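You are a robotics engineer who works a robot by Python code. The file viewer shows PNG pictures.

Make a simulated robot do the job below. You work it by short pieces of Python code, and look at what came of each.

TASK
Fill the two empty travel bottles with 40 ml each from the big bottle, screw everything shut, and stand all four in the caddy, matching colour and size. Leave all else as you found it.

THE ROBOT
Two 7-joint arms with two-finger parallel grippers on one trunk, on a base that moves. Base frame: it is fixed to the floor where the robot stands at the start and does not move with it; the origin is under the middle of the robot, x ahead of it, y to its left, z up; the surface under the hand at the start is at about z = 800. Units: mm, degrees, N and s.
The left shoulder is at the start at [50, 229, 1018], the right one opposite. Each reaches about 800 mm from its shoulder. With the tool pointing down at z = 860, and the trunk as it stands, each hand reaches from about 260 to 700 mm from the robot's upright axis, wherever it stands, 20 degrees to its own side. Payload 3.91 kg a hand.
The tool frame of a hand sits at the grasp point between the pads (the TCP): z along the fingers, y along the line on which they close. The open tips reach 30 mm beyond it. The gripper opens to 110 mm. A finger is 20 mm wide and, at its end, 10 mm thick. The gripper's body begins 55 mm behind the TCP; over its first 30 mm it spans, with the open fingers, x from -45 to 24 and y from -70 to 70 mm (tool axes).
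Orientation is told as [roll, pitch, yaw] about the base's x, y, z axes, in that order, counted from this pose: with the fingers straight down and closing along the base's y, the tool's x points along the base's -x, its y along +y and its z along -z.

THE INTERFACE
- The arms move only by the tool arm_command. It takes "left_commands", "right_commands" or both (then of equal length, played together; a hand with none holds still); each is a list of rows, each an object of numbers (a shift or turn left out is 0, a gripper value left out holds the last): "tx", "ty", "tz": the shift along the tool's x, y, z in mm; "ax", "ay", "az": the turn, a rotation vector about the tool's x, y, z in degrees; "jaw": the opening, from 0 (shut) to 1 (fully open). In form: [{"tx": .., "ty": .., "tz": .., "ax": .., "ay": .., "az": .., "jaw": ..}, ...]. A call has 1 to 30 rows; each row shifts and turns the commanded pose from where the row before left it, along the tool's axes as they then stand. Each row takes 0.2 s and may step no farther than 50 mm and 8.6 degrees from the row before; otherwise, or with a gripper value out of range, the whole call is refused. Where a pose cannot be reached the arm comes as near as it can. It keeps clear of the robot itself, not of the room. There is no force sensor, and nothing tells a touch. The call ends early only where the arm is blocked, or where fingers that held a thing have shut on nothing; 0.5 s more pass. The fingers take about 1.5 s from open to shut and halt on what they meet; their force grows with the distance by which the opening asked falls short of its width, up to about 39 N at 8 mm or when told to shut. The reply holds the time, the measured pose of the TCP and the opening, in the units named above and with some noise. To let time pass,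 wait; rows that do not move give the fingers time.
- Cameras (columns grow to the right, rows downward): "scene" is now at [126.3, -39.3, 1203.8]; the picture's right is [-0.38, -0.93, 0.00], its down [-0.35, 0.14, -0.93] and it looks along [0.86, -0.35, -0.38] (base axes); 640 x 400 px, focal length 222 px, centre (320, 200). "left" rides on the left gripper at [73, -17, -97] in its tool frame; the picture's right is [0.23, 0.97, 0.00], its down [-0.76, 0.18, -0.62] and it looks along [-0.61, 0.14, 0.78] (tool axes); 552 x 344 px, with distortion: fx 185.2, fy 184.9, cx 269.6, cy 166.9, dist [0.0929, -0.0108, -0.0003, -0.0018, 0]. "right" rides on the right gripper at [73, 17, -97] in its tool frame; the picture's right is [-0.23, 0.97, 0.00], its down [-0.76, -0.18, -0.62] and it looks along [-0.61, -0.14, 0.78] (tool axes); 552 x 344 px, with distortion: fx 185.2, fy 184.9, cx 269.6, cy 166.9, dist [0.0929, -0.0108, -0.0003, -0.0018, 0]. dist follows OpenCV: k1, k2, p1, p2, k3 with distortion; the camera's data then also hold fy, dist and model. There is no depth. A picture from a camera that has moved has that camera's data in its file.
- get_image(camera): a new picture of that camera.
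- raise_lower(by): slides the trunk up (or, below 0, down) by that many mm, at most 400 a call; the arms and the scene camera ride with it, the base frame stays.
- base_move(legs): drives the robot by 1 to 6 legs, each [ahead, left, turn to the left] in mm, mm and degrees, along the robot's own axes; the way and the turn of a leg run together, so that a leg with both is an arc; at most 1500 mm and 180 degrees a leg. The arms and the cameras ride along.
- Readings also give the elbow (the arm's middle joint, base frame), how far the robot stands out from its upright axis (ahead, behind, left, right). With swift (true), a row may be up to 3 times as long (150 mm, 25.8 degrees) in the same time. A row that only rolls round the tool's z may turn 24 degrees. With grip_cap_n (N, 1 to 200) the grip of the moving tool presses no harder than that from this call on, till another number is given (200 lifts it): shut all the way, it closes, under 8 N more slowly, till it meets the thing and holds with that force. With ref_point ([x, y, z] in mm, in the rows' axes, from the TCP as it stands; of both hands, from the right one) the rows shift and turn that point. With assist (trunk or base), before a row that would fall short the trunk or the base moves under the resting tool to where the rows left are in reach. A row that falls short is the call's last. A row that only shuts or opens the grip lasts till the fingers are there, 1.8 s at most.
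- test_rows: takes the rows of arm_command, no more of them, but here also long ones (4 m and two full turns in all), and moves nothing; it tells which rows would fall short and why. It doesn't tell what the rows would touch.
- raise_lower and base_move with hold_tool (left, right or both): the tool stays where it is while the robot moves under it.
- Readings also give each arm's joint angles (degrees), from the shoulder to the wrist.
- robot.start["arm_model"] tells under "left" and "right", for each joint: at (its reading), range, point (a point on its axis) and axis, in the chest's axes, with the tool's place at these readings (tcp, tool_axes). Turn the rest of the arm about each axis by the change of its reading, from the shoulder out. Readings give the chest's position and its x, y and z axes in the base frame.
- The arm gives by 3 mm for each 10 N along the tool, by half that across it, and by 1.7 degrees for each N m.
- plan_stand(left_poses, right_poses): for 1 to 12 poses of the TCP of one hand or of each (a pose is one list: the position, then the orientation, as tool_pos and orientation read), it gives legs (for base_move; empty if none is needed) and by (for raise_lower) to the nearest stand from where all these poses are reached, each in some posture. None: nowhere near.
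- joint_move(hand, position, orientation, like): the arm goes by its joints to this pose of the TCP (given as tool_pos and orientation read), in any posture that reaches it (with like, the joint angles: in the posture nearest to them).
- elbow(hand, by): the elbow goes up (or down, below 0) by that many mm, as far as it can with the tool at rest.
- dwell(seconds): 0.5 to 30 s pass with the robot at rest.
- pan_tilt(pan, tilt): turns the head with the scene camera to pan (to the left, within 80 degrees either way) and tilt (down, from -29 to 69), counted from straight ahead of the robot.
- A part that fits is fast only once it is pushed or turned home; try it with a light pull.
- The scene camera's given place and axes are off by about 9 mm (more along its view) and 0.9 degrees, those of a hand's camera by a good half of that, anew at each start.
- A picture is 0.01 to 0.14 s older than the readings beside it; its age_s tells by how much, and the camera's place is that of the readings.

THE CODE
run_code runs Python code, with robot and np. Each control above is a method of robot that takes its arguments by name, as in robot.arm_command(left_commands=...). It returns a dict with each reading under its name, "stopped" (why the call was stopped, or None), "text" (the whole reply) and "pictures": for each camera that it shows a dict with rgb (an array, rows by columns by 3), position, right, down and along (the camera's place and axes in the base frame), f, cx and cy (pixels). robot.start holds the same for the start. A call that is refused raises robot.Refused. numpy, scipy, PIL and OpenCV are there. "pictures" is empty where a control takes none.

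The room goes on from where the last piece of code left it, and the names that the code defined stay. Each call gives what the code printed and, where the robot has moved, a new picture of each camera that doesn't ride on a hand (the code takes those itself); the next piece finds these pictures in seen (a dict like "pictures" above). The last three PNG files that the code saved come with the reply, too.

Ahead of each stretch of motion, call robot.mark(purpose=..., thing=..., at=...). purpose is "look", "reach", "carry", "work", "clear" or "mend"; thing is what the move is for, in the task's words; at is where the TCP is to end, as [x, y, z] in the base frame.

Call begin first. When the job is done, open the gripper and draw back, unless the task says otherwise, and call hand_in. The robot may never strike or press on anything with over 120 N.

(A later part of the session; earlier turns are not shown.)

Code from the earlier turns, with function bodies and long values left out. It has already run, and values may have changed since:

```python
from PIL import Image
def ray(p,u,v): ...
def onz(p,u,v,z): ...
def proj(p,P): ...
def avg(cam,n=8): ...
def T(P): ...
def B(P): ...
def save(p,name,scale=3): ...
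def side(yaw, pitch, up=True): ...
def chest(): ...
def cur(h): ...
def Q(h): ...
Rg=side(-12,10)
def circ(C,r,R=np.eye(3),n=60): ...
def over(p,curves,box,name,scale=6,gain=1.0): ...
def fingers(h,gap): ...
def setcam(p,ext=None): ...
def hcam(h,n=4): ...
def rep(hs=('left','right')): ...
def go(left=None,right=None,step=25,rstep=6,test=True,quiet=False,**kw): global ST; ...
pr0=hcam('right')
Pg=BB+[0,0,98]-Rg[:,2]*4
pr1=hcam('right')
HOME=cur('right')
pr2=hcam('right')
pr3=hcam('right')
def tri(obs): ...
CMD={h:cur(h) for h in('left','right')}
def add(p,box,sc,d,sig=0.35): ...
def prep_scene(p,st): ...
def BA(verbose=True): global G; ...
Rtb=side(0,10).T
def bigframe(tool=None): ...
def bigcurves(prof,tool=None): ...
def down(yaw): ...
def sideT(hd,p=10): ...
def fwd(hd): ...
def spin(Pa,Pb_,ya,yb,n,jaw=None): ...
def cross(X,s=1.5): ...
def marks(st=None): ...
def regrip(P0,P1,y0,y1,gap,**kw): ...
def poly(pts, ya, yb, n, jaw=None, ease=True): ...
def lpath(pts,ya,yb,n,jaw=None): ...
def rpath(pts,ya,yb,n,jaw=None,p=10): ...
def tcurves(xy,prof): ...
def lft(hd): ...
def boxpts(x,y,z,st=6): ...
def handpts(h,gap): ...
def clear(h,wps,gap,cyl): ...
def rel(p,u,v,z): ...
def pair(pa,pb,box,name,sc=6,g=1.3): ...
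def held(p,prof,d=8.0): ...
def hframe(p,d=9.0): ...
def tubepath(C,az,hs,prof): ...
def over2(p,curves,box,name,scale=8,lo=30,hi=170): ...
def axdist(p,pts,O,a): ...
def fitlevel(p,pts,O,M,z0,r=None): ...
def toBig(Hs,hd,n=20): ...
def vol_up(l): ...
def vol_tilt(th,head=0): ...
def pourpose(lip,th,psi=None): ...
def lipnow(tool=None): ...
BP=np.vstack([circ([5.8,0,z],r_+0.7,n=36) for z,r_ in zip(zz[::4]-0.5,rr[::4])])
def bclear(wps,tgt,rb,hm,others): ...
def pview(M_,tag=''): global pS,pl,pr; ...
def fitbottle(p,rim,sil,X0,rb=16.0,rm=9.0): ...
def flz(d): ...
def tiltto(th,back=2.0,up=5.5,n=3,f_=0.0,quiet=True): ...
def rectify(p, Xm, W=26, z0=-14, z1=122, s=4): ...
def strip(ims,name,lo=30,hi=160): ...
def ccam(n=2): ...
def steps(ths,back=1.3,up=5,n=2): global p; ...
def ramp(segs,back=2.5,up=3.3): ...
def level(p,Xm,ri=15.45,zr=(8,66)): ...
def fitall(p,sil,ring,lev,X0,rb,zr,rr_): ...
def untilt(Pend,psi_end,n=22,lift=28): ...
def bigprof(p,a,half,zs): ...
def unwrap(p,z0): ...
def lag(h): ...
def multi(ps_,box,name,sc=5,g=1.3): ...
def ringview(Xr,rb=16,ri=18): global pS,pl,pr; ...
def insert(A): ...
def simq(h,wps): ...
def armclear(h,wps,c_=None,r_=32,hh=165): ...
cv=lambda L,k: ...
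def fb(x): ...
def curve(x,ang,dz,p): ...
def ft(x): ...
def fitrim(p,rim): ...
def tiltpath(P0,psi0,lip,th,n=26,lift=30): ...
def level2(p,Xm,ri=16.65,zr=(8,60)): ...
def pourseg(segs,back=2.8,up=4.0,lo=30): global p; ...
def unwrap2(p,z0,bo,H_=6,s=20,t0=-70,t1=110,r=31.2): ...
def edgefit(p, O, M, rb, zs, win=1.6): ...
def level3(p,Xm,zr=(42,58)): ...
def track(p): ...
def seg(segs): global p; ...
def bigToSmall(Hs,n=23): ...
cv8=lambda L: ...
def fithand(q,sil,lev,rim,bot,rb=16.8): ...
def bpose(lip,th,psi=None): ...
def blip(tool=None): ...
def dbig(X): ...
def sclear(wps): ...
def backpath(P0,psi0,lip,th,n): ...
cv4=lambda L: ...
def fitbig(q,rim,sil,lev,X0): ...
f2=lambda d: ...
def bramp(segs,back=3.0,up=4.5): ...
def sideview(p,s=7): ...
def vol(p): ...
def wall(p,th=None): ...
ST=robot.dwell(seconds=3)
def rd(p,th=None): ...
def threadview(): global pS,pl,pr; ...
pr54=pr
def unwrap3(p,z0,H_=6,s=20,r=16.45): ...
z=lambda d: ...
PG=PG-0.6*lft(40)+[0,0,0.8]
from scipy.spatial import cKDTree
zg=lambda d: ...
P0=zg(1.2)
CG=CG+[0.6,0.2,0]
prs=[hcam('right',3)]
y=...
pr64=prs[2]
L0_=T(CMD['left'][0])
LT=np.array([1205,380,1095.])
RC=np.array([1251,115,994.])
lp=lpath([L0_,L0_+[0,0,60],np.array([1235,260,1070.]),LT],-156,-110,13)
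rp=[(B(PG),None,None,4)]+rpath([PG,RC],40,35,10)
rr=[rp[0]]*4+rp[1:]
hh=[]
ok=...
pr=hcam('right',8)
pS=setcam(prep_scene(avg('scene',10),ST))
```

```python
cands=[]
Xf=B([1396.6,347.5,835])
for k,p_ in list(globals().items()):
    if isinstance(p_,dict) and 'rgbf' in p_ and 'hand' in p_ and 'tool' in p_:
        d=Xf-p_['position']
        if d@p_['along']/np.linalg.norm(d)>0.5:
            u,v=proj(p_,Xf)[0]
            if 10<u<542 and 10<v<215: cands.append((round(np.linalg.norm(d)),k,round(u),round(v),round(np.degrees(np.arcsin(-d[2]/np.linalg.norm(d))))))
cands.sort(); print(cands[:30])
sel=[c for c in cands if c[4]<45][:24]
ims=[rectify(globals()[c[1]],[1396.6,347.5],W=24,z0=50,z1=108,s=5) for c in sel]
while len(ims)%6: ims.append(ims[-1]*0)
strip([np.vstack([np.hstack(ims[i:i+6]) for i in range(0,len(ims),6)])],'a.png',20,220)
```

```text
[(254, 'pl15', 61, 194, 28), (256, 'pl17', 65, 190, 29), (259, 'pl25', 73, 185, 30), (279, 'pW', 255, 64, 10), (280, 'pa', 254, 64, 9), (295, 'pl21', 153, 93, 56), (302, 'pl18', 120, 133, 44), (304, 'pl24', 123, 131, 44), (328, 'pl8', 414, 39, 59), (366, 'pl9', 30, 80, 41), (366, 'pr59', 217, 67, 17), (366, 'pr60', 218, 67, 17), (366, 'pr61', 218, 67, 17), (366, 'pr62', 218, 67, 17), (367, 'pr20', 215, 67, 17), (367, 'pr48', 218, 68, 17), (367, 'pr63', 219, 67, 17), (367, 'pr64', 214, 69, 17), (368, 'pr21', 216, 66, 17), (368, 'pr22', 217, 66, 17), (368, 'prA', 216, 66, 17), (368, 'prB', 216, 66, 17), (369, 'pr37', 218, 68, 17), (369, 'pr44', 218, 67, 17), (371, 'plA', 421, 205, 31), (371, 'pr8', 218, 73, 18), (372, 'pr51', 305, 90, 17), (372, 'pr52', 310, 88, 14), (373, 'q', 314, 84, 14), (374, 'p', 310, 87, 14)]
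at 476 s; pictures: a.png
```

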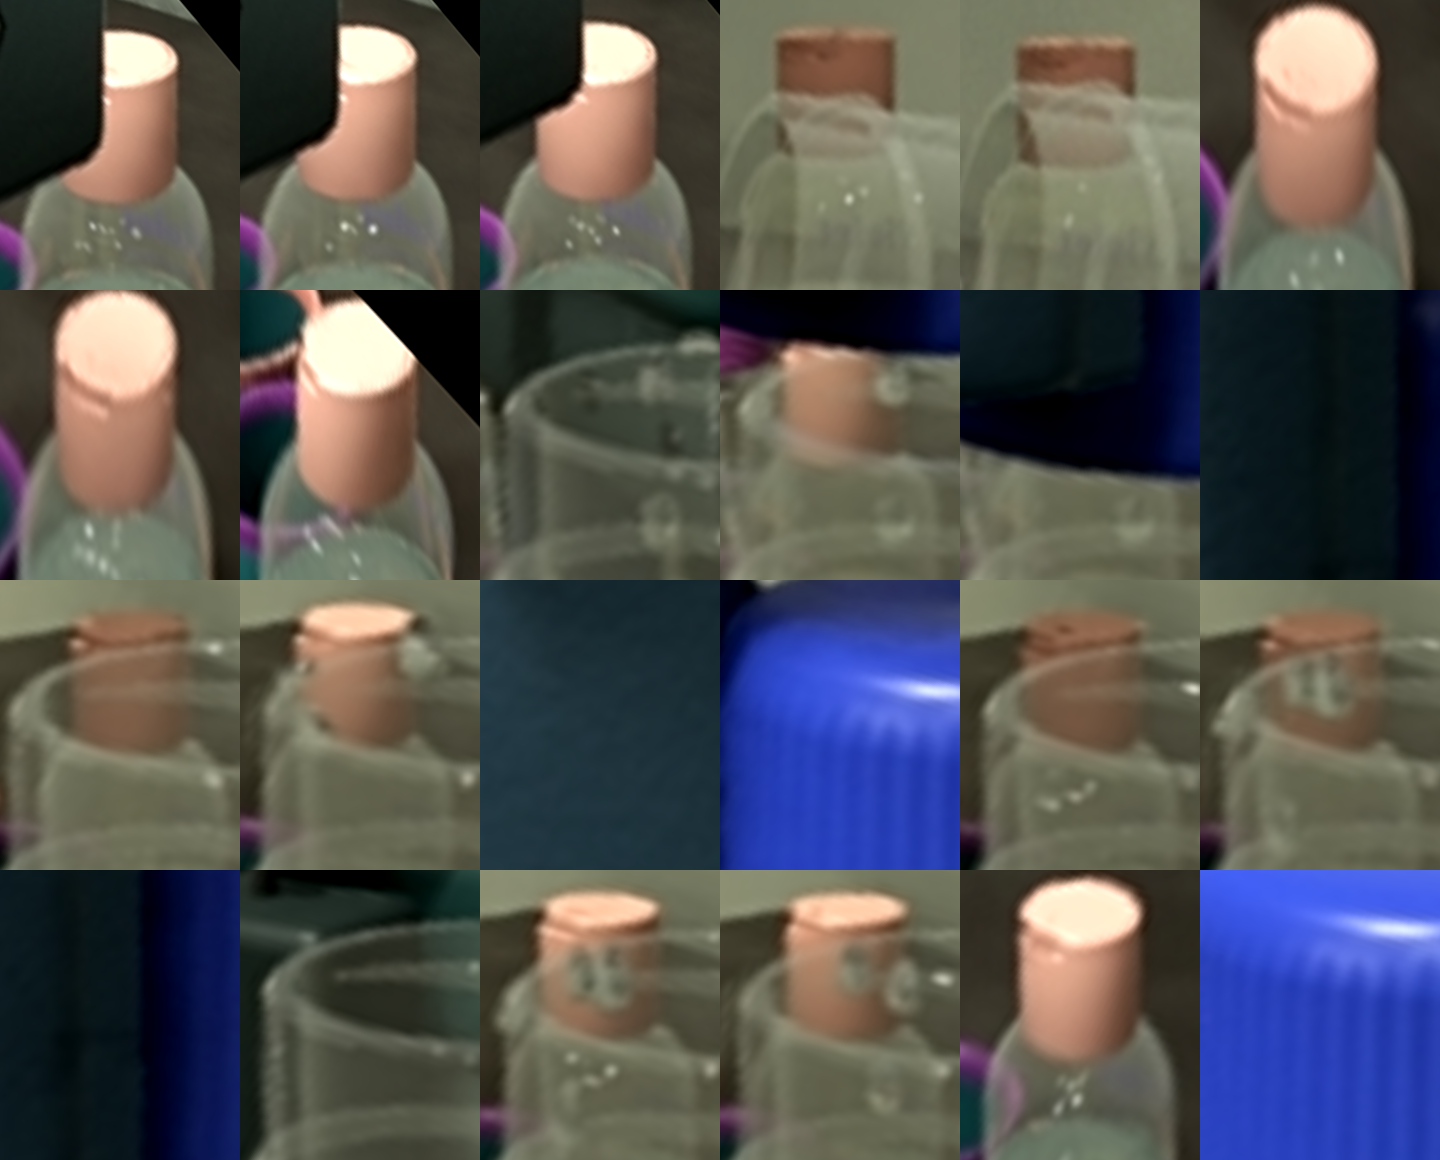

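```python
x,y,h=ST['robot x, y, heading']
def leg(a,b,h):
    d=np.array(b[:2],float)-np.array(a[:2],float); c,s=np.cos(np.radians(h)),np.sin(np.radians(h)); return [float(c*d[0]+s*d[1]),float(-s*d[0]+c*d[1]),0.0]
W1=B([634,103,0]); W2=[-51.5,68.6]
legs=[leg([x,y],W1,h),leg(W1,W2,h),[0,0,-180]]; print(legs)
robot.mark(purpose='carry',thing='big bottle, back to its place',at=HOME[0].tolist())
ST=robot.base_move(legs=legs); print(ST['stopped'],ST['robot x, y, heading'])
if not ST['stopped']: ST=robot.pan_tilt(pan=-42,tilt=28)
CMD={h_:cur(h_) for h_ in('left','right')}; print(ST['text'])
pS=setcam(prep_scene(avg('scene',4),ST)); over(pS,[circ([907,-361.5,800],31.6)],(0,0,640,400),'a.png',2,1.0)
```

```text
[[-156.41367516837207, -182.69547361368382, 0.0], [-603.8370781873889, -186.82387908925372, 0.0], [0, 0, -180]]
None [-57.3, 68.0, 17.6]
t: 489.8
left_tool_pos: [305.4, 286.6, 1095.7]
left_orientation: [-0.2, -0.3, -91.8]
left_finger_gap: 49.9
left_joint angles: [129.4, 26.4, -94.4, 87.0, 125.4, -104.7, -45.6]
left_elbow: [93.7, 482.4, 1198.6]
right_tool_pos: [430.9, 50.2, 992.9]
right_orientation: [0.5, 80.2, -126.4]
right_finger_gap: 62.9
right_joint angles: [98.6, 76.2, -97.6, 136.9, 22.2, -26.4, -108.0]
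right_elbow: [237.1, -389.3, 1032.0]
trunk travel left (down, up): [-239.0, 264.0]
robot x, y, heading: [-57.3, 68.0, 17.6]
stands out: [510.0, 295.0, 412.0, 587.0]
chest position: [-57.2, 69.4, 1018.6]
chest axes: [[0.9525, 0.3044, -0.0002], [-0.3044, 0.9525, 0.0001], [0.0002, 0.0, 1.0]]
head pan, tilt: [-42.0, 28.0]
at 490 s; pictures: scene, a.png
```

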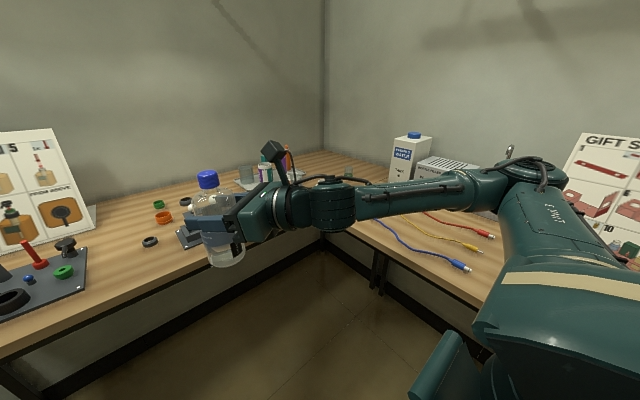

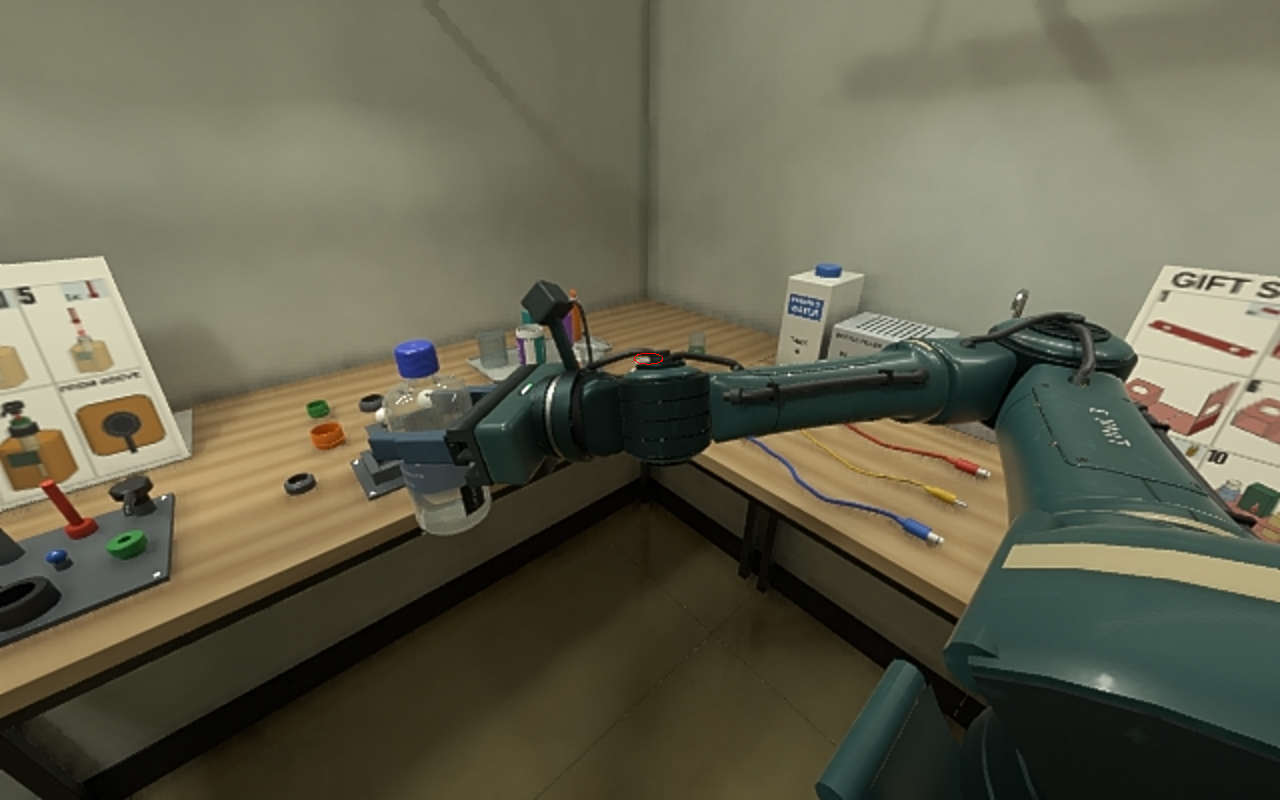

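```python
p0=dict(robot.start['pictures']['scene']); p0['rgbf']=p0['rgb'].astype(float); p0=setcam(prep_scene(p0,robot.start))
for nm,a,b,z_ in(('orange ring',(276,510),(327,430),815),('blue plug',(975,686),(928,535),805),('red plug',(1015,579),(966,467),805),('tank cap',(838,332),(828,268),992),('grey ring',(228,574),(300,481),808)):
    A_=onz(p0,a[0]/2,a[1]/2,z_); B_=onz(pS,b[0]/2,b[1]/2,z_); print(nm,A_,B_-A_)
print('box',onz(p0,479,252.5,800),onz(p0,523.5,272,800)); 
for z_ in(870,880,890): print('pipe foot',onz(p0,520,225,z_))
o,d=ray(p0,531.5,185); 
for yy in(-600,-640,-680): print('pipe top',o+d*(yy-o[1])/d[1])
print('bench corner',onz(p0,312.5,249,800),'right bench edge',onz(p0,485,399,800),'front bench edge',onz(p0,10,392,800))
print('poster',onz(p0,560,296,800),onz(p0,61,268,800))
print('things',[onz(p0,u/2,v/2,800) for u,v in((637,465),(579,480),(572,448),(508,494),(517,432),(560,418),(569,405),(697,418))])
```

```text
orange ring [807.2 231.7 815. ] [5.6 0.1 0. ]
blue plug [ 283.7 -425.3  805. ] [ 6.2 -1.7  0. ]
red plug [ 352.2 -597.9  805. ] [4.6 1.9 0. ]
tank cap [ 775.9 -704.7  992. ] [ 1.2 -1.5  0. ]
grey ring [691.8 247.4 808. ] [-0.3 -0.2  0. ]
box [ 479.3 -686.7  800. ] [ 378.5 -710.2  800. ]
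pipe foot [ 468.5 -822.9  870. ]
pipe foot [ 458.2 -798.6  880. ]
pipe foot [ 448.  -774.3  890. ]
pipe top [ 380.3 -600.  1049.7]
pipe top [ 397.6 -640.  1039.6]
pipe top [ 414.9 -680.  1029.5]
bench corner [ 676.6 -236.3  800. ] right bench edge [ 230.6 -341.6  800. ] front bench edge [496.8 306.6 800. ]
poster [ 298.6 -693.9  800. ] [840.  413.4 800. ]
things [array([ 760.7, -288.5,  800. ]), array([ 751. , -184.3,  800. ]), array([ 861.7, -199.5,  800. ]), array([752.3, -73.3, 800. ]), array([ 967. , -114.1,  800. ]), array([1002.2, -207.6,  800. ]), array([1065.5, -241.8,  800. ]), array([ 895.7, -477.6,  800. ])]
at 490 s; pictures: none, as the robot has not moved
```

```python
x,y,h=ST['robot x, y, heading']
ST=robot.base_move(legs=[leg([x,y],[165,0],h)]); print(ST['stopped'],ST['robot x, y, heading']); CMD={h_:cur(h_) for h_ in('left','right')}
P0,R0_=cur('right'); y0=np.degrees(np.arctan2(R0_[1,2],R0_[0,2])); Ph_=HOME[0]+[0,0,22]
X,Y=poly([P0,Pg-85*Rg[:,2]+[0,0,112],Pg-15*Rg[:,2]+[0,0,70],Ph_],y0,-12,20)
wp=[(x_,side(np.interp(i,[-1,14],[y0,-12]),10),None,1) for i,x_ in enumerate(X)]
OB={'green':((762,-290),27,861),'blue':((756,-185),27,894),'orange':((868,-202),27,865),'ocap':((752,-73),22,845),'shampoo':((967,-114),35,890),'purple':((1002,-208),20,930),'spray':((1065,-242),20,930),'gcap':((896,-483),22,841),'tank':((775,-700),85,995)}
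out={k:1e9 for k in OB}
for w in wp+[(HOME[0],Rg)]:
    Z=np.vstack([handpts('right',63)@w[1].T+w[0],BP@(w[1]@Rtb).T+w[0]])
    for k,(c,r_,t_) in OB.items(): out[k]=min(out[k],round(np.hypot(np.maximum(np.linalg.norm(Z[:,:2]-c,axis=1)-r_,0),np.maximum(Z[:,2]-t_,0)).min()))
print(out,[(np.round(q_),np.round(B(e_))) for q_,e_,_ in simq('right',wp)[::6]])
if not ST['stopped'] and min(out.values())>=12:
    ok=go(right=wp,quiet=True); print(ok,cur('right')[0],ST['right_elbow'],Q('right'))
pr=hcam('right',6); pS=setcam(prep_scene(avg('scene',4),ST))
pair(pr2,pr,(0,0,552,260),'a.png',2,1.1); over(pS,[circ([907,-361.5,800],31.6)],(170,70,490,290),'b.png',4,1.1)
```

```text
None [166.7, 3.7, 17.9]
{'green': 16, 'blue': 15, 'orange': 65, 'ocap': 57, 'shampoo': 164, 'purple': 114, 'spray': 130, 'gcap': 67, 'tank': 213} [(array([  99.,   77.,  -97.,  138.,   22.,  -31., -107.]), array([ 458., -457., 1029.])), (array([ 101.,   88.,  -95.,  135.,   22.,  -44., -106.]), array([ 406., -485., 1021.])), (array([ 101.,   90.,  -95.,  115.,   21.,  -48., -106.]), array([ 395., -490., 1019.])), (array([  91.,   78., -100.,   92.,    5.,  -43.,  -87.]), array([ 453., -460., 1015.]))]
True [ 901.3 -360.7  921.8] [455.7, -457.6, 1012.2] [ 88.6  77.7 -99.8  91.4   2.1 -42.6 -84.3]
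at 497 s; pictures: scene, b.png
```

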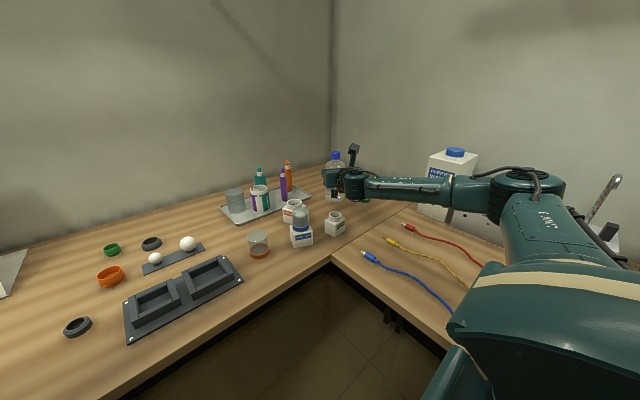

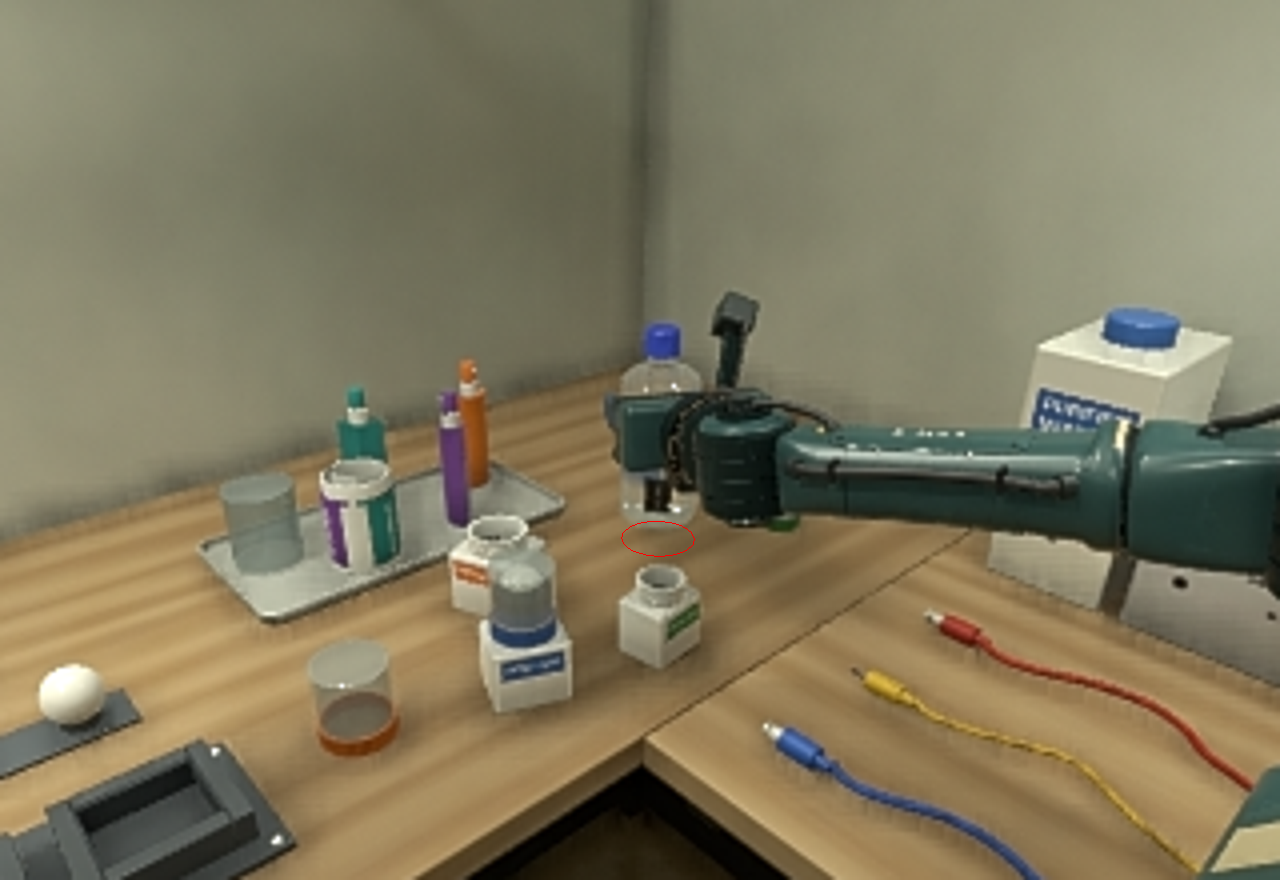

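```python
ok=go(right=[(HOME[0]+[0,0,10],None,None,1),(HOME[0]+[0,0,3],None,None,1),(HOME[0]+[0,0,-1.6],None,None,2)],quiet=True); print(ok,cur('right')[0],cur('right')[0]-CMD['right'][0],ST['right_elbow'])
pr=hcam('right',6); pS=setcam(prep_scene(avg('scene',4),ST))
Image.fromarray(np.vstack([pr2['rgb'][:250],pr['rgb'][:250]])).resize((1104,1000),Image.BICUBIC).save('a.png'); over(pS,[circ([907,-361.5,800],31.6)],(250,120,420,260),'b.png',7,1.1)
```

```text
True [ 901.6 -361.2  899.3] [-0.2  0.1  1.5] [460.9, -458.0, 1009.0]
at 498 s; pictures: scene, a.png, b.png
```

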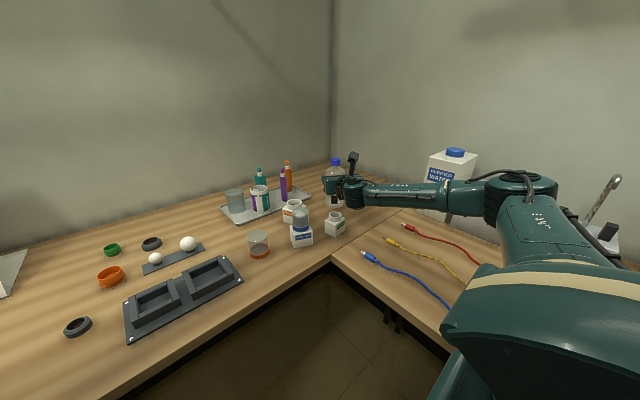

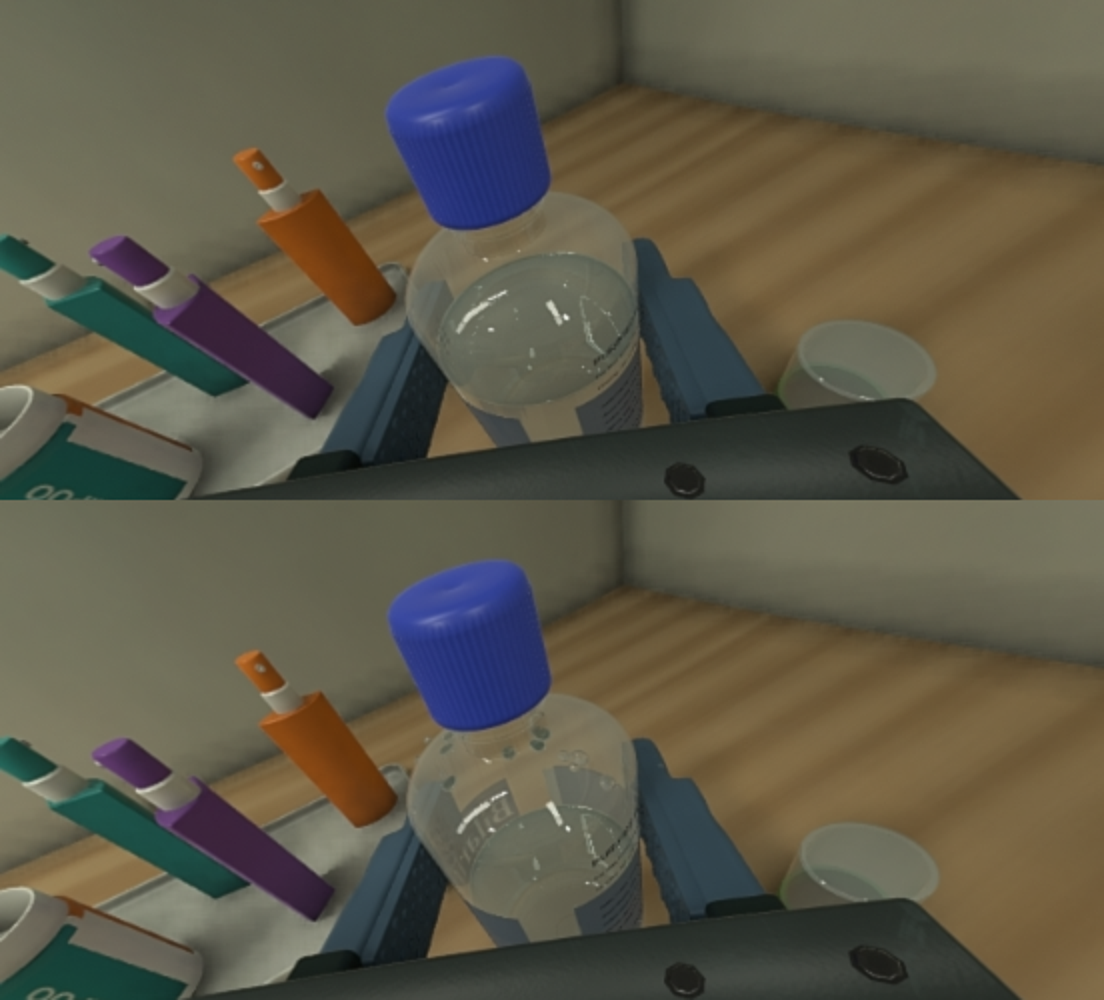

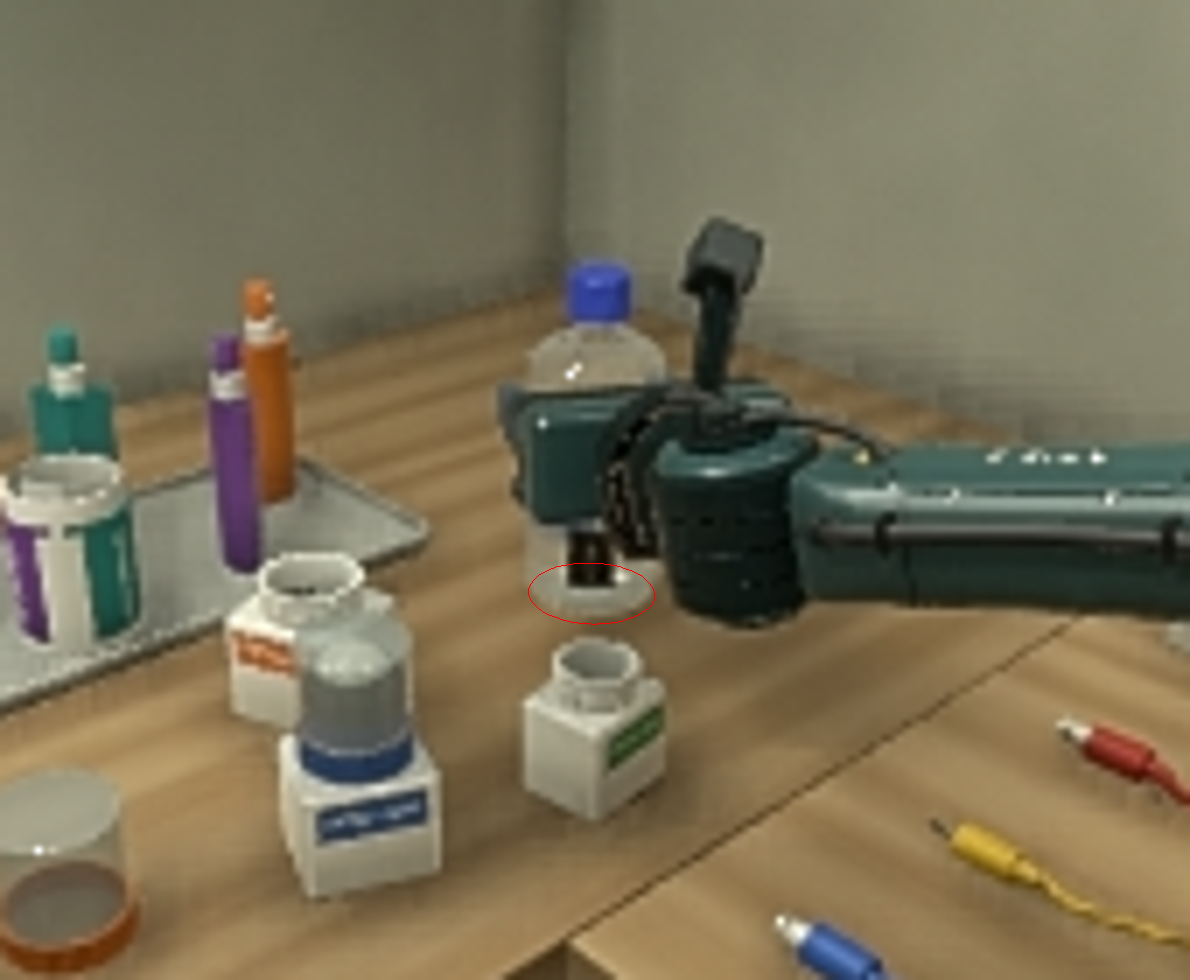

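```python
Pe=np.array([750,-329,1005.]); Ps=CMD['right'][0]
robot.mark(purpose='clear',thing='big bottle',at=Pe.tolist())
X,_=poly([Ps,Ps-95*Rg[:,2]+[0,0,30],Pe],0,0,8)
ok=go(right=[(Ps,None,105,1)]+[(x_,None,None,1) for x_ in X],quiet=True); print(ok,ST['text'])
pr=hcam('right',6); pS=setcam(prep_scene(avg('scene',6),ST))
save(pr,'a.png',2); save(pS,'b.png',2)
```

```text
True t: 501.1
left_tool_pos: [530.7, 223.6, 1095.9]
left_orientation: [-0.2, -0.3, -91.7]
left_finger_gap: 49.9
left_joint angles: [129.4, 26.4, -94.4, 87.0, 125.4, -104.7, -45.6]
left_elbow: [320.4, 418.9, 1198.7]
right_tool_pos: [749.2, -328.8, 1005.0]
right_orientation: [-0.1, 80.3, 168.1]
right_finger_gap: 104.6
right_joint angles: [92.3, 98.5, -88.0, 129.5, 15.5, -61.9, -99.3]
right_elbow: [354.8, -500.7, 1019.1]
right joints allow a turn about the tool's z of: [280.0, -70.0]
trunk travel left (down, up): [-239.0, 264.0]
robot x, y, heading: [166.2, 3.9, 17.8]
stands out: [512.0, 295.0, 412.0, 599.0]
chest position: [166.6, 2.8, 1017.7]
chest axes: [[0.9521, 0.3057, 0.0], [-0.3057, 0.9521, 0.0], [0.0, 0.0, 1.0]]
head pan, tilt: [-42.0, 28.0]
at 501 s; pictures: scene, a.png, b.png
```

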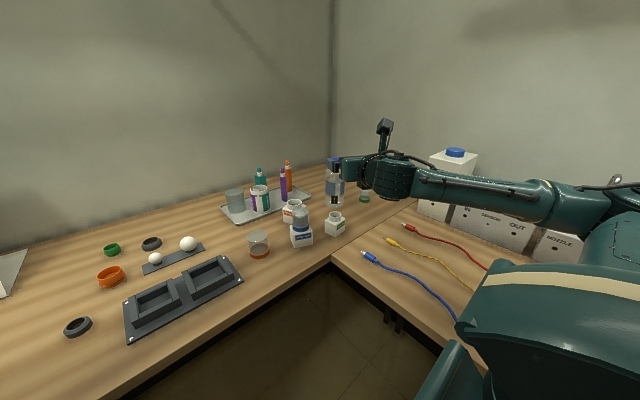

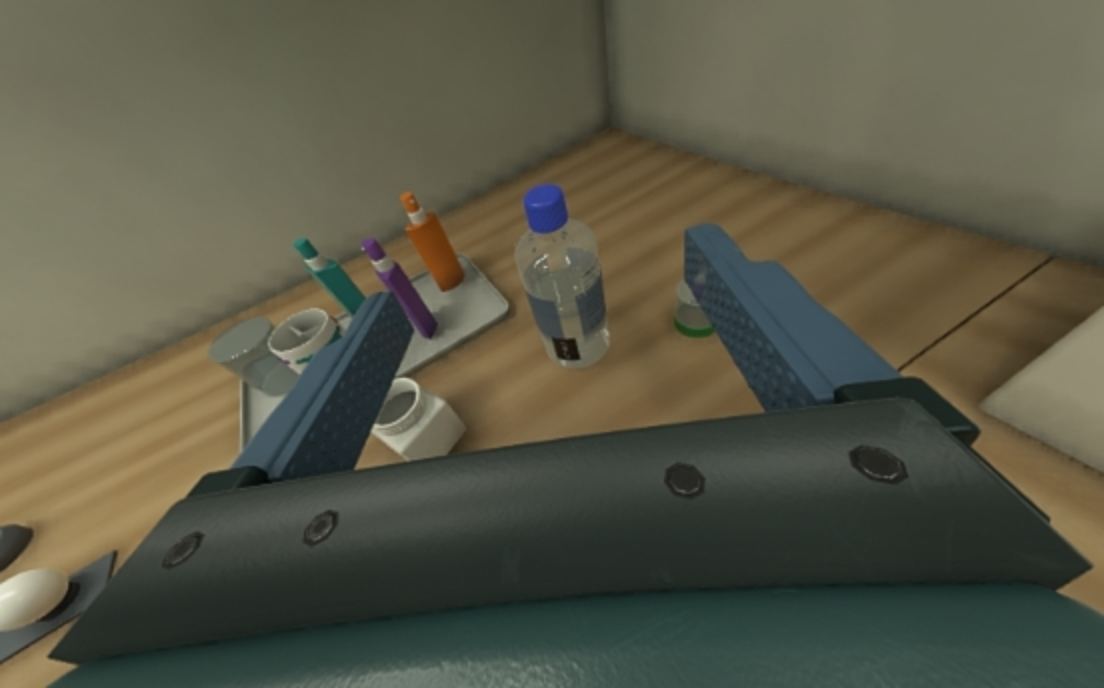

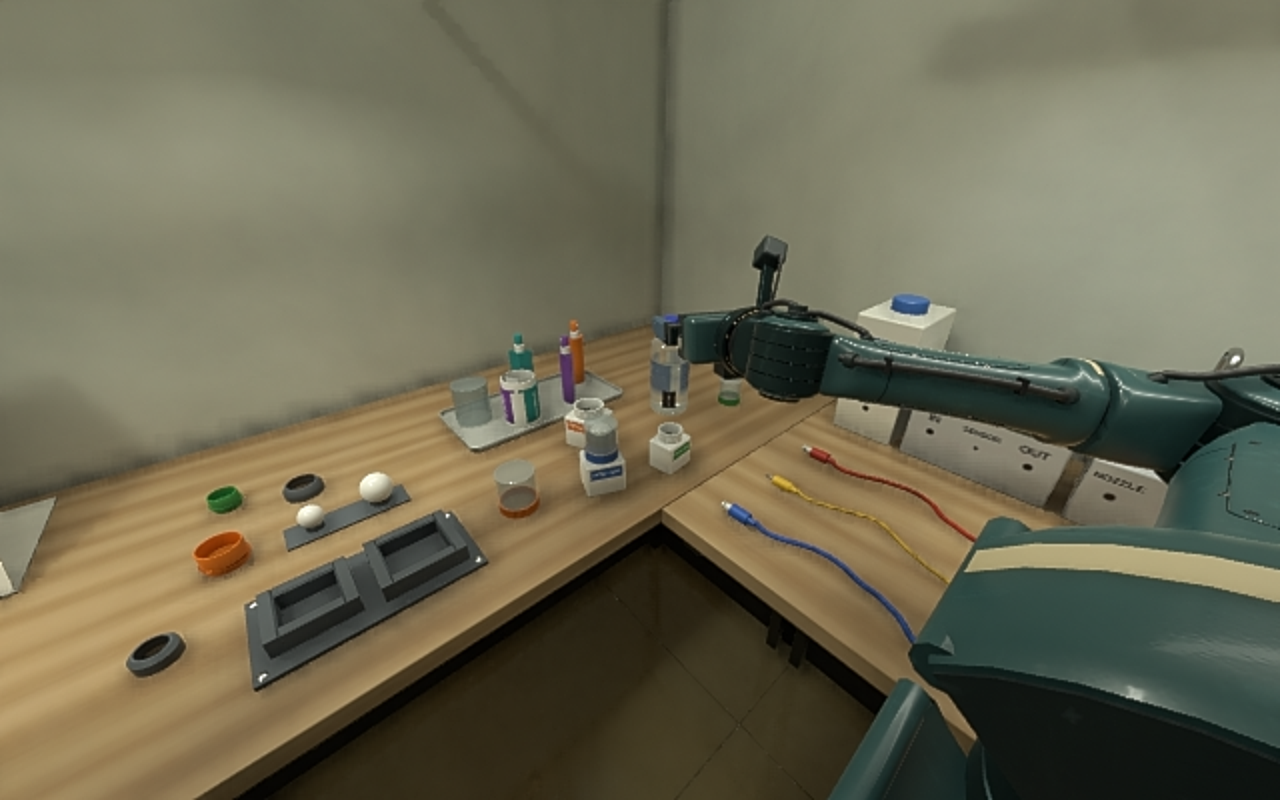

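Request:
hand_in()

```text
Handed in.
```

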